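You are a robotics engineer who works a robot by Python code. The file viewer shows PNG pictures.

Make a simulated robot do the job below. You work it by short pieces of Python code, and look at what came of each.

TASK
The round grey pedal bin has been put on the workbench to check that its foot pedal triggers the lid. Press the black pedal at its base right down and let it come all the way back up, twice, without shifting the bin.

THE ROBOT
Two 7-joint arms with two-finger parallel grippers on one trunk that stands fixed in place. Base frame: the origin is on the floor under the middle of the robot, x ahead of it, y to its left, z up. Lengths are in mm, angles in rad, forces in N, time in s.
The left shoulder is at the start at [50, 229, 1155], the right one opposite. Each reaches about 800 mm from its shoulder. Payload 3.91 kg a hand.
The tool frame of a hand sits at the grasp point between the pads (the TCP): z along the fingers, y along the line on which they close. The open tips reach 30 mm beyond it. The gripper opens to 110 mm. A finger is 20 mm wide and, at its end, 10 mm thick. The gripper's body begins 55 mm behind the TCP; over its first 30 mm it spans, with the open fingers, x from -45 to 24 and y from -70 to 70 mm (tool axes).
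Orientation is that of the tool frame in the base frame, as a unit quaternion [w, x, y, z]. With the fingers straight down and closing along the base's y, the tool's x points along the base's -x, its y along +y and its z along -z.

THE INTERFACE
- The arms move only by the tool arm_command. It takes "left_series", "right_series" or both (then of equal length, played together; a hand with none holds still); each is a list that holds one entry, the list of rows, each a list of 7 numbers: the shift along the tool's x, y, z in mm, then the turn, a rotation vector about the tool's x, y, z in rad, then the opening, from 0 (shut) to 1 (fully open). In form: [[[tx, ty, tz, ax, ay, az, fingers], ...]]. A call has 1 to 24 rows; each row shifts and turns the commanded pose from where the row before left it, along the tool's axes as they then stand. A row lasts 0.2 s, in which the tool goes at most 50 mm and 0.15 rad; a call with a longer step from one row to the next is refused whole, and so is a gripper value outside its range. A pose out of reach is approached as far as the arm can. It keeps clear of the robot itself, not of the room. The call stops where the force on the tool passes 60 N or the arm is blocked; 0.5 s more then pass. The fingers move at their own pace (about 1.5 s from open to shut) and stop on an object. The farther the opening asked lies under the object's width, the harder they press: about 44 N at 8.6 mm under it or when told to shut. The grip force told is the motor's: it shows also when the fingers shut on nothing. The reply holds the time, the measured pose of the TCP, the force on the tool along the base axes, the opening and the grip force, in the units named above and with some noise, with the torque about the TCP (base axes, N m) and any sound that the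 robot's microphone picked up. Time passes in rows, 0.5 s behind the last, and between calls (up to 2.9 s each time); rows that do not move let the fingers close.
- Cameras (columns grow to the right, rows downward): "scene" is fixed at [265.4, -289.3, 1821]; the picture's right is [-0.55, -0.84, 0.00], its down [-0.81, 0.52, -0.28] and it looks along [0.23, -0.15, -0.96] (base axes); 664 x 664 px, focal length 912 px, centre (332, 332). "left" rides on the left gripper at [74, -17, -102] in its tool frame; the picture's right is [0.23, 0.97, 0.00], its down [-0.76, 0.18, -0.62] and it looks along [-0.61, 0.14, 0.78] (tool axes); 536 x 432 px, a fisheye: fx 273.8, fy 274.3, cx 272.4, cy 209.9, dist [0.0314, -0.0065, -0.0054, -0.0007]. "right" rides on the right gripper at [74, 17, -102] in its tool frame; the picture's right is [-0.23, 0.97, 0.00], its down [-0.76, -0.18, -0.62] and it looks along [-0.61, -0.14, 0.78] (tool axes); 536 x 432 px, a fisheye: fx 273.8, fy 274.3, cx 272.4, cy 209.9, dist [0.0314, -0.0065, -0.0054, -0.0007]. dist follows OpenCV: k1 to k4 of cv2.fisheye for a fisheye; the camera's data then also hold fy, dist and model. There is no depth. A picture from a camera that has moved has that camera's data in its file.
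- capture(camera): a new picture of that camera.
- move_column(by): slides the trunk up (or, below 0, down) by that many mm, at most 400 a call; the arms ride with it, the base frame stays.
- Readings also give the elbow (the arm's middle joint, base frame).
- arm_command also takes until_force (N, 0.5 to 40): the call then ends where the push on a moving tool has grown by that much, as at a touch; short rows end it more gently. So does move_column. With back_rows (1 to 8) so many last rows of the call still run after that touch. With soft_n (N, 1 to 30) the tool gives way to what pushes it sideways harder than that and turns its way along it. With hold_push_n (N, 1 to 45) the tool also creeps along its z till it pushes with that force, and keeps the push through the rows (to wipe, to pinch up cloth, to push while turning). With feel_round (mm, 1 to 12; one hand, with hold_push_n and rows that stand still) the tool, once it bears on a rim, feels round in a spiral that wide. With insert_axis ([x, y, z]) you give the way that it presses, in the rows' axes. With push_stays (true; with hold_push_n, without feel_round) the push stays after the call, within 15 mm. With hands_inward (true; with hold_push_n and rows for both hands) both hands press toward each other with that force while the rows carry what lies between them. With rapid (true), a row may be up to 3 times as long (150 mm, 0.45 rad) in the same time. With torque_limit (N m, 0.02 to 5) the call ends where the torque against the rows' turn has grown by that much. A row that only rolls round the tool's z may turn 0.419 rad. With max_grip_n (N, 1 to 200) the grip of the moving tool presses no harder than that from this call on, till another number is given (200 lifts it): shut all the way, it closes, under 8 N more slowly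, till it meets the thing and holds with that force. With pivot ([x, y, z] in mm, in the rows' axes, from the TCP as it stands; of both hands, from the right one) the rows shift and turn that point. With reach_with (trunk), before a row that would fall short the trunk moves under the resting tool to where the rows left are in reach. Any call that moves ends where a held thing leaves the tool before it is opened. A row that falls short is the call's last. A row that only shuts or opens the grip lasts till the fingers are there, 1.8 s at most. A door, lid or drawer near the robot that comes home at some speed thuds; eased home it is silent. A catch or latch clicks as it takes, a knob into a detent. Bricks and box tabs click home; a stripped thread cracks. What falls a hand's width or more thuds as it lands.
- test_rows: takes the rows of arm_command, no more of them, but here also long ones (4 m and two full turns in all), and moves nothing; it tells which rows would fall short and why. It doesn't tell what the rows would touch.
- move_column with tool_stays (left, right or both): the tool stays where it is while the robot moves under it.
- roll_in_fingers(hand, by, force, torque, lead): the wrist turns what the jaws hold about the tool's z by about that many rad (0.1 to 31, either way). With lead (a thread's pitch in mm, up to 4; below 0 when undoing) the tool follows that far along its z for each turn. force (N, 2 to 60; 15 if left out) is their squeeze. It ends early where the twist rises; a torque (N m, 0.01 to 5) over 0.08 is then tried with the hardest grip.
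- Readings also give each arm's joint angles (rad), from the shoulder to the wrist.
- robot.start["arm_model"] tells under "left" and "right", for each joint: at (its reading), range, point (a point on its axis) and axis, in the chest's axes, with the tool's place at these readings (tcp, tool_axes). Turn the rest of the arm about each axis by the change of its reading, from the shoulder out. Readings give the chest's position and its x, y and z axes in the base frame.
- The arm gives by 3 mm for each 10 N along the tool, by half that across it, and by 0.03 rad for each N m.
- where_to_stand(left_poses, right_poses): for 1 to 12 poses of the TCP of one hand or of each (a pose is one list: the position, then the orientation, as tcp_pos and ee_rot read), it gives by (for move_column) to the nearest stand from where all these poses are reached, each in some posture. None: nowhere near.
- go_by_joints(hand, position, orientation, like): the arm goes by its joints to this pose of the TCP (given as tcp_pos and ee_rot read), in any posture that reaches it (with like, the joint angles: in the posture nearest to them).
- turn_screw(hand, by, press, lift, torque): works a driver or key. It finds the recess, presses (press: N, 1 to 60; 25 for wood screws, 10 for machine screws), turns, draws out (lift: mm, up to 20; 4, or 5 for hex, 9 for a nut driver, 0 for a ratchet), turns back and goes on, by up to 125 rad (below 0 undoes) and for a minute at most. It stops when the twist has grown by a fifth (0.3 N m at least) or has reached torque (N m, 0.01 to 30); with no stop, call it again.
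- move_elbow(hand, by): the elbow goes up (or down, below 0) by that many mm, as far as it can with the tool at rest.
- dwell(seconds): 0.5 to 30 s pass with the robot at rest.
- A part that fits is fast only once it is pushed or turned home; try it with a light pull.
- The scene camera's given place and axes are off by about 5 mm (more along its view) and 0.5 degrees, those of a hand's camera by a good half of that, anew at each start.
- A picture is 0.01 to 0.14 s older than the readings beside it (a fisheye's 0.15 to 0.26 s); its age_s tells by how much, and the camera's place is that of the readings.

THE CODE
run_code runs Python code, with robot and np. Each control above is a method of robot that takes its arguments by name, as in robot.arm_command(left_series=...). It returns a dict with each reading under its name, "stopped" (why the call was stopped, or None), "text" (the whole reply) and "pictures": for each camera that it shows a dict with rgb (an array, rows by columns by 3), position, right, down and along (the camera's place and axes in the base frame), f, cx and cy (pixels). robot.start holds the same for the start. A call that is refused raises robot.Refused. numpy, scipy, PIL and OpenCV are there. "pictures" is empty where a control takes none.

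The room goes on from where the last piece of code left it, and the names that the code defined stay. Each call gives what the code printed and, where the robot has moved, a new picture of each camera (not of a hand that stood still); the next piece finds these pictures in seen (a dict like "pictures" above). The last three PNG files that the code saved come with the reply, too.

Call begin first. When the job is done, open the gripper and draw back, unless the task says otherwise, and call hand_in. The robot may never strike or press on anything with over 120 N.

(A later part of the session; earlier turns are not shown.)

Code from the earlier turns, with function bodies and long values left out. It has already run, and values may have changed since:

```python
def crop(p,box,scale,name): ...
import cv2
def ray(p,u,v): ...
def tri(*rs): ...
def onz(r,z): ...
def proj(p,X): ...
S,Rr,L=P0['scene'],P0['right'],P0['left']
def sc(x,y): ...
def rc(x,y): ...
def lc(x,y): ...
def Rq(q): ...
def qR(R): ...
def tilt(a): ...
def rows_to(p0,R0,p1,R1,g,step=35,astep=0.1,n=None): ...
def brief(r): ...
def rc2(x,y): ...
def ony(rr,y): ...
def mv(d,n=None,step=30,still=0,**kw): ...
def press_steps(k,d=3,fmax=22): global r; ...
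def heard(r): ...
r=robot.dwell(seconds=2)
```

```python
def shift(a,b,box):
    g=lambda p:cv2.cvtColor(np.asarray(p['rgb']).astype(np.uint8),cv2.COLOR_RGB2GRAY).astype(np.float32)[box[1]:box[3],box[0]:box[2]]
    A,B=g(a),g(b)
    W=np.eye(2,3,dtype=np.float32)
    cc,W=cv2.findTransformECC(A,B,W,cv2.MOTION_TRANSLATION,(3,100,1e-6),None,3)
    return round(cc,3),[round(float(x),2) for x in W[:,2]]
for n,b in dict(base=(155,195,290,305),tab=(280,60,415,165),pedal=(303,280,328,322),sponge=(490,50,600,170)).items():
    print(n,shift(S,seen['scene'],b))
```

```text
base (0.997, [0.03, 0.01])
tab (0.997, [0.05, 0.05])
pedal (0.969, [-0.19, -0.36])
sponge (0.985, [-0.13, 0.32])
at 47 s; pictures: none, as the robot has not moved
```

```python
r=mv([0,0,-16],n=6,until_force=10);heard(r)
r=mv([0,0,-32],n=22,still=2,until_force=24);heard(r)
if not r['stopped']: press_steps(7,d=2,fmax=17)
```

```text
t 48.1 stop None p [495.3, -472.0, 976.4] q [0.258, 0.0, 0.966, 0.001] F [-0.1, 0.3, -0.5] M [-0.01, -0.03, 0.07] w 0.2
    None []
t 53.1 stop None p [496.9, -472.5, 950.1] q [0.263, 0.0, 0.965, 0.0] F [0.5, 0.7, 7.6] M [0.02, -0.05, -0.02] w 0.2
    [0.14, 0.59, 8.69] ['heard: click']
t 54.5 stop None p [497.1, -472.2, 947.0] q [0.262, 0.0, 0.965, 0.0] F [0.2, 0.7, 6.0] M [0.04, -0.06, 0.02] w 0.2
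   mean [-0.13, 0.4, 6.24] []
t 55.9 stop None p [495.3, -471.9, 947.4] q [0.263, 0.0, 0.965, 0.0] F [-1.0, 0.4, 9.0] M [0.01, -0.02, 0.01] w 0.2
   mean [-0.9, -0.21, 9.23] []
t 57.3 stop None p [495.2, -472.0, 947.4] q [0.263, -0.001, 0.965, 0.002] F [-1.9, 2.9, 12.1] M [0.1, 0.02, 0.0] w 0.2
   mean [-2.69, 2.27, 11.93] []
t 58.7 stop None p [495.1, -471.9, 947.3] q [0.265, -0.001, 0.964, 0.0] F [-2.4, -0.6, 16.0] M [-0.01, 0.0, 0.01] w 0.2
   mean [-2.52, -0.16, 15.88] []
t 60.1 stop None p [495.0, -471.9, 947.3] q [0.267, -0.001, 0.964, -0.001] F [-2.2, -0.2, 19.6] M [-0.02, -0.06, 0.01] w 0.2
   mean [-2.71, 0.0, 19.06] []
at 60 s; pictures: scene, right
```

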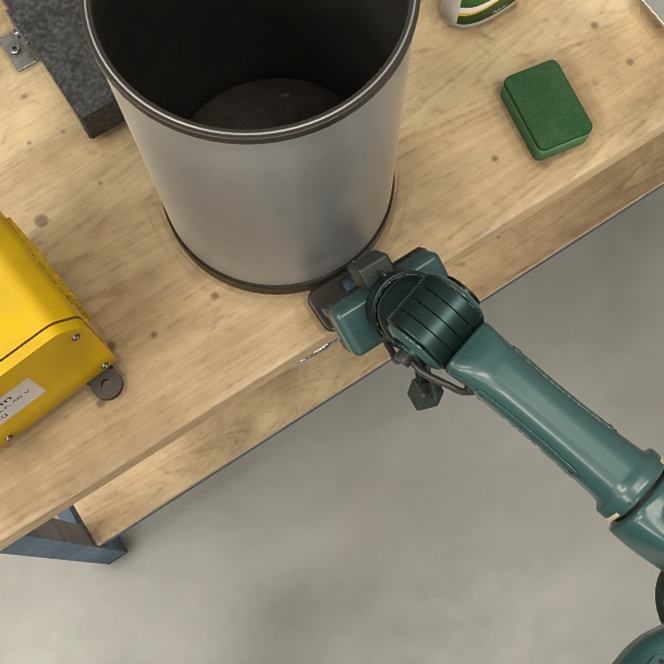

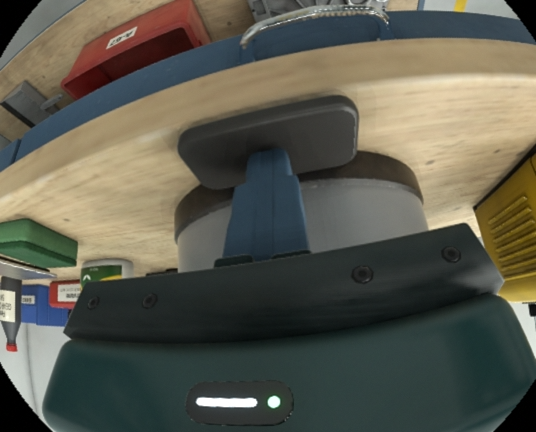

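```python
r=mv([0,0,26],n=20);heard(r)
r=mv([0,0,6],n=20);heard(r)
r=mv([0,0,10],n=16);heard(r)
r=mv([0,0,18],n=6,still=3);heard(r)
r=robot.dwell(seconds=2);brief(r);heard(r)
```

```text
t 64.6 stop None p [495.6, -471.4, 963.9] q [0.262, 0.0, 0.965, 0.0] F [-0.4, 1.1, 7.7] M [0.0, -0.04, 0.0] w 0.2
    None []
t 68.7 stop None p [495.6, -470.4, 971.4] q [0.265, -0.001, 0.964, 0.0] F [0.7, -1.3, 10.7] M [-0.05, -0.09, 0.01] w 0.2
    None []
t 72.2 stop None p [495.3, -472.1, 974.2] q [0.258, 0.0, 0.966, 0.001] F [0.1, -1.3, 0.4] M [-0.01, -0.02, 0.0] w 0.2
    None ['heard: thud']
t 74.1 stop None p [495.6, -472.6, 993.2] q [0.258, 0.0, 0.966, 0.001] F [0.6, 0.6, -0.1] M [0.02, 0.0, -0.02] w 0.2
    [0.24, 0.06, 0.44] []
t 76.1 stop None p [495.6, -472.6, 993.0] q [0.258, 0.0, 0.966, 0.001] F [0.1, 0.4, 0.1] M [-0.02, 0.03, -0.01] w 0.2
    [-0.14, 0.05, 0.18] []
at 76 s; pictures: scene, right
```

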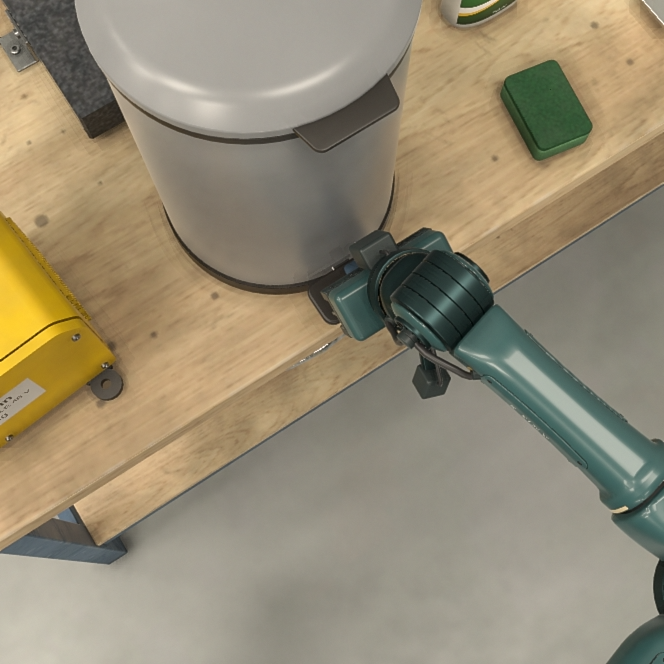

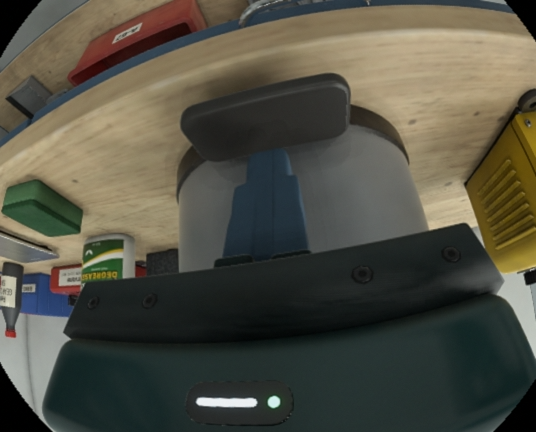

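```python
r=mv([-95,0,65],step=20);heard(r)
r=mv([-50,0,40],step=25)
r=robot.arm_command(right_series=[[[0,0,0,0,0,0,1]]*10],max_grip_n=200);brief(r)
Sf=robot.capture(camera='scene')['pictures']['scene']
for n,b in dict(base=(155,195,290,305),tab=(280,60,415,165),pedal=(300,238,410,330),sponge=(490,50,600,170)).items():
    print(n,shift(S,Sf,b))
```

```text
t 77.8 stop None p [400.5, -473.0, 1057.5] q [0.258, 0.0, 0.966, 0.001] F [-0.7, -0.5, 0.0] M [-0.03, -0.03, 0.01] w 0.2
    None []
t 78.9 stop None p [352.6, -470.7, 1096.6] q [0.259, 0.0, 0.966, 0.001] F [-0.7, 0.1, 0.3] M [0.01, -0.02, 0.03] w 0.2
t 82.4 stop None p [352.7, -470.8, 1097.0] q [0.258, 0.0, 0.966, 0.001] F [-0.7, 0.3, 0.7] M [-0.02, -0.01, 0.0] w 109.5
base (0.997, [-0.04, -0.08])
tab (0.998, [0.04, -0.08])
pedal (0.998, [0.0, -0.1])
sponge (1.0, [0.01, 0.03])
at 82 s; pictures: scene, right
```

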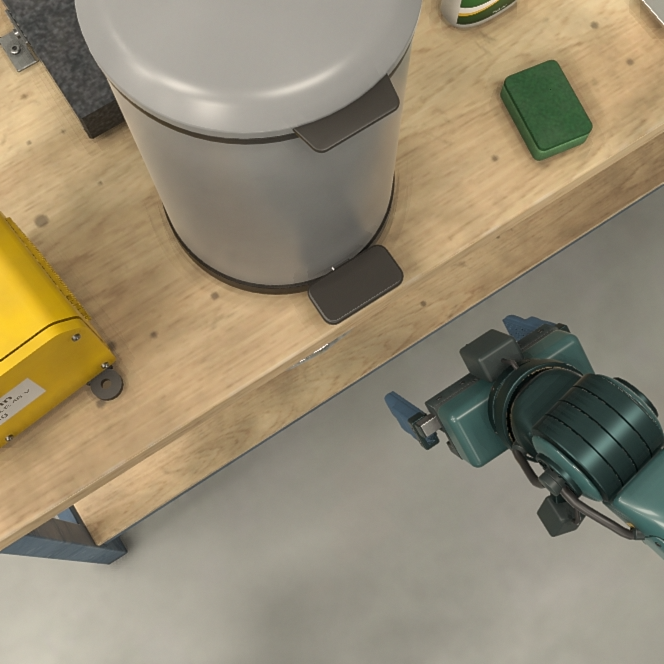

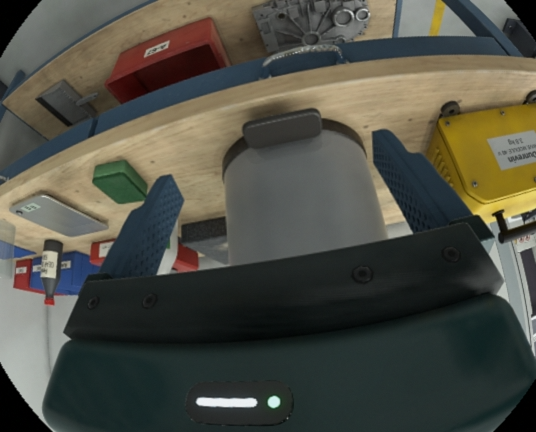

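Request:
hand_in()

```text
Handed in.
```

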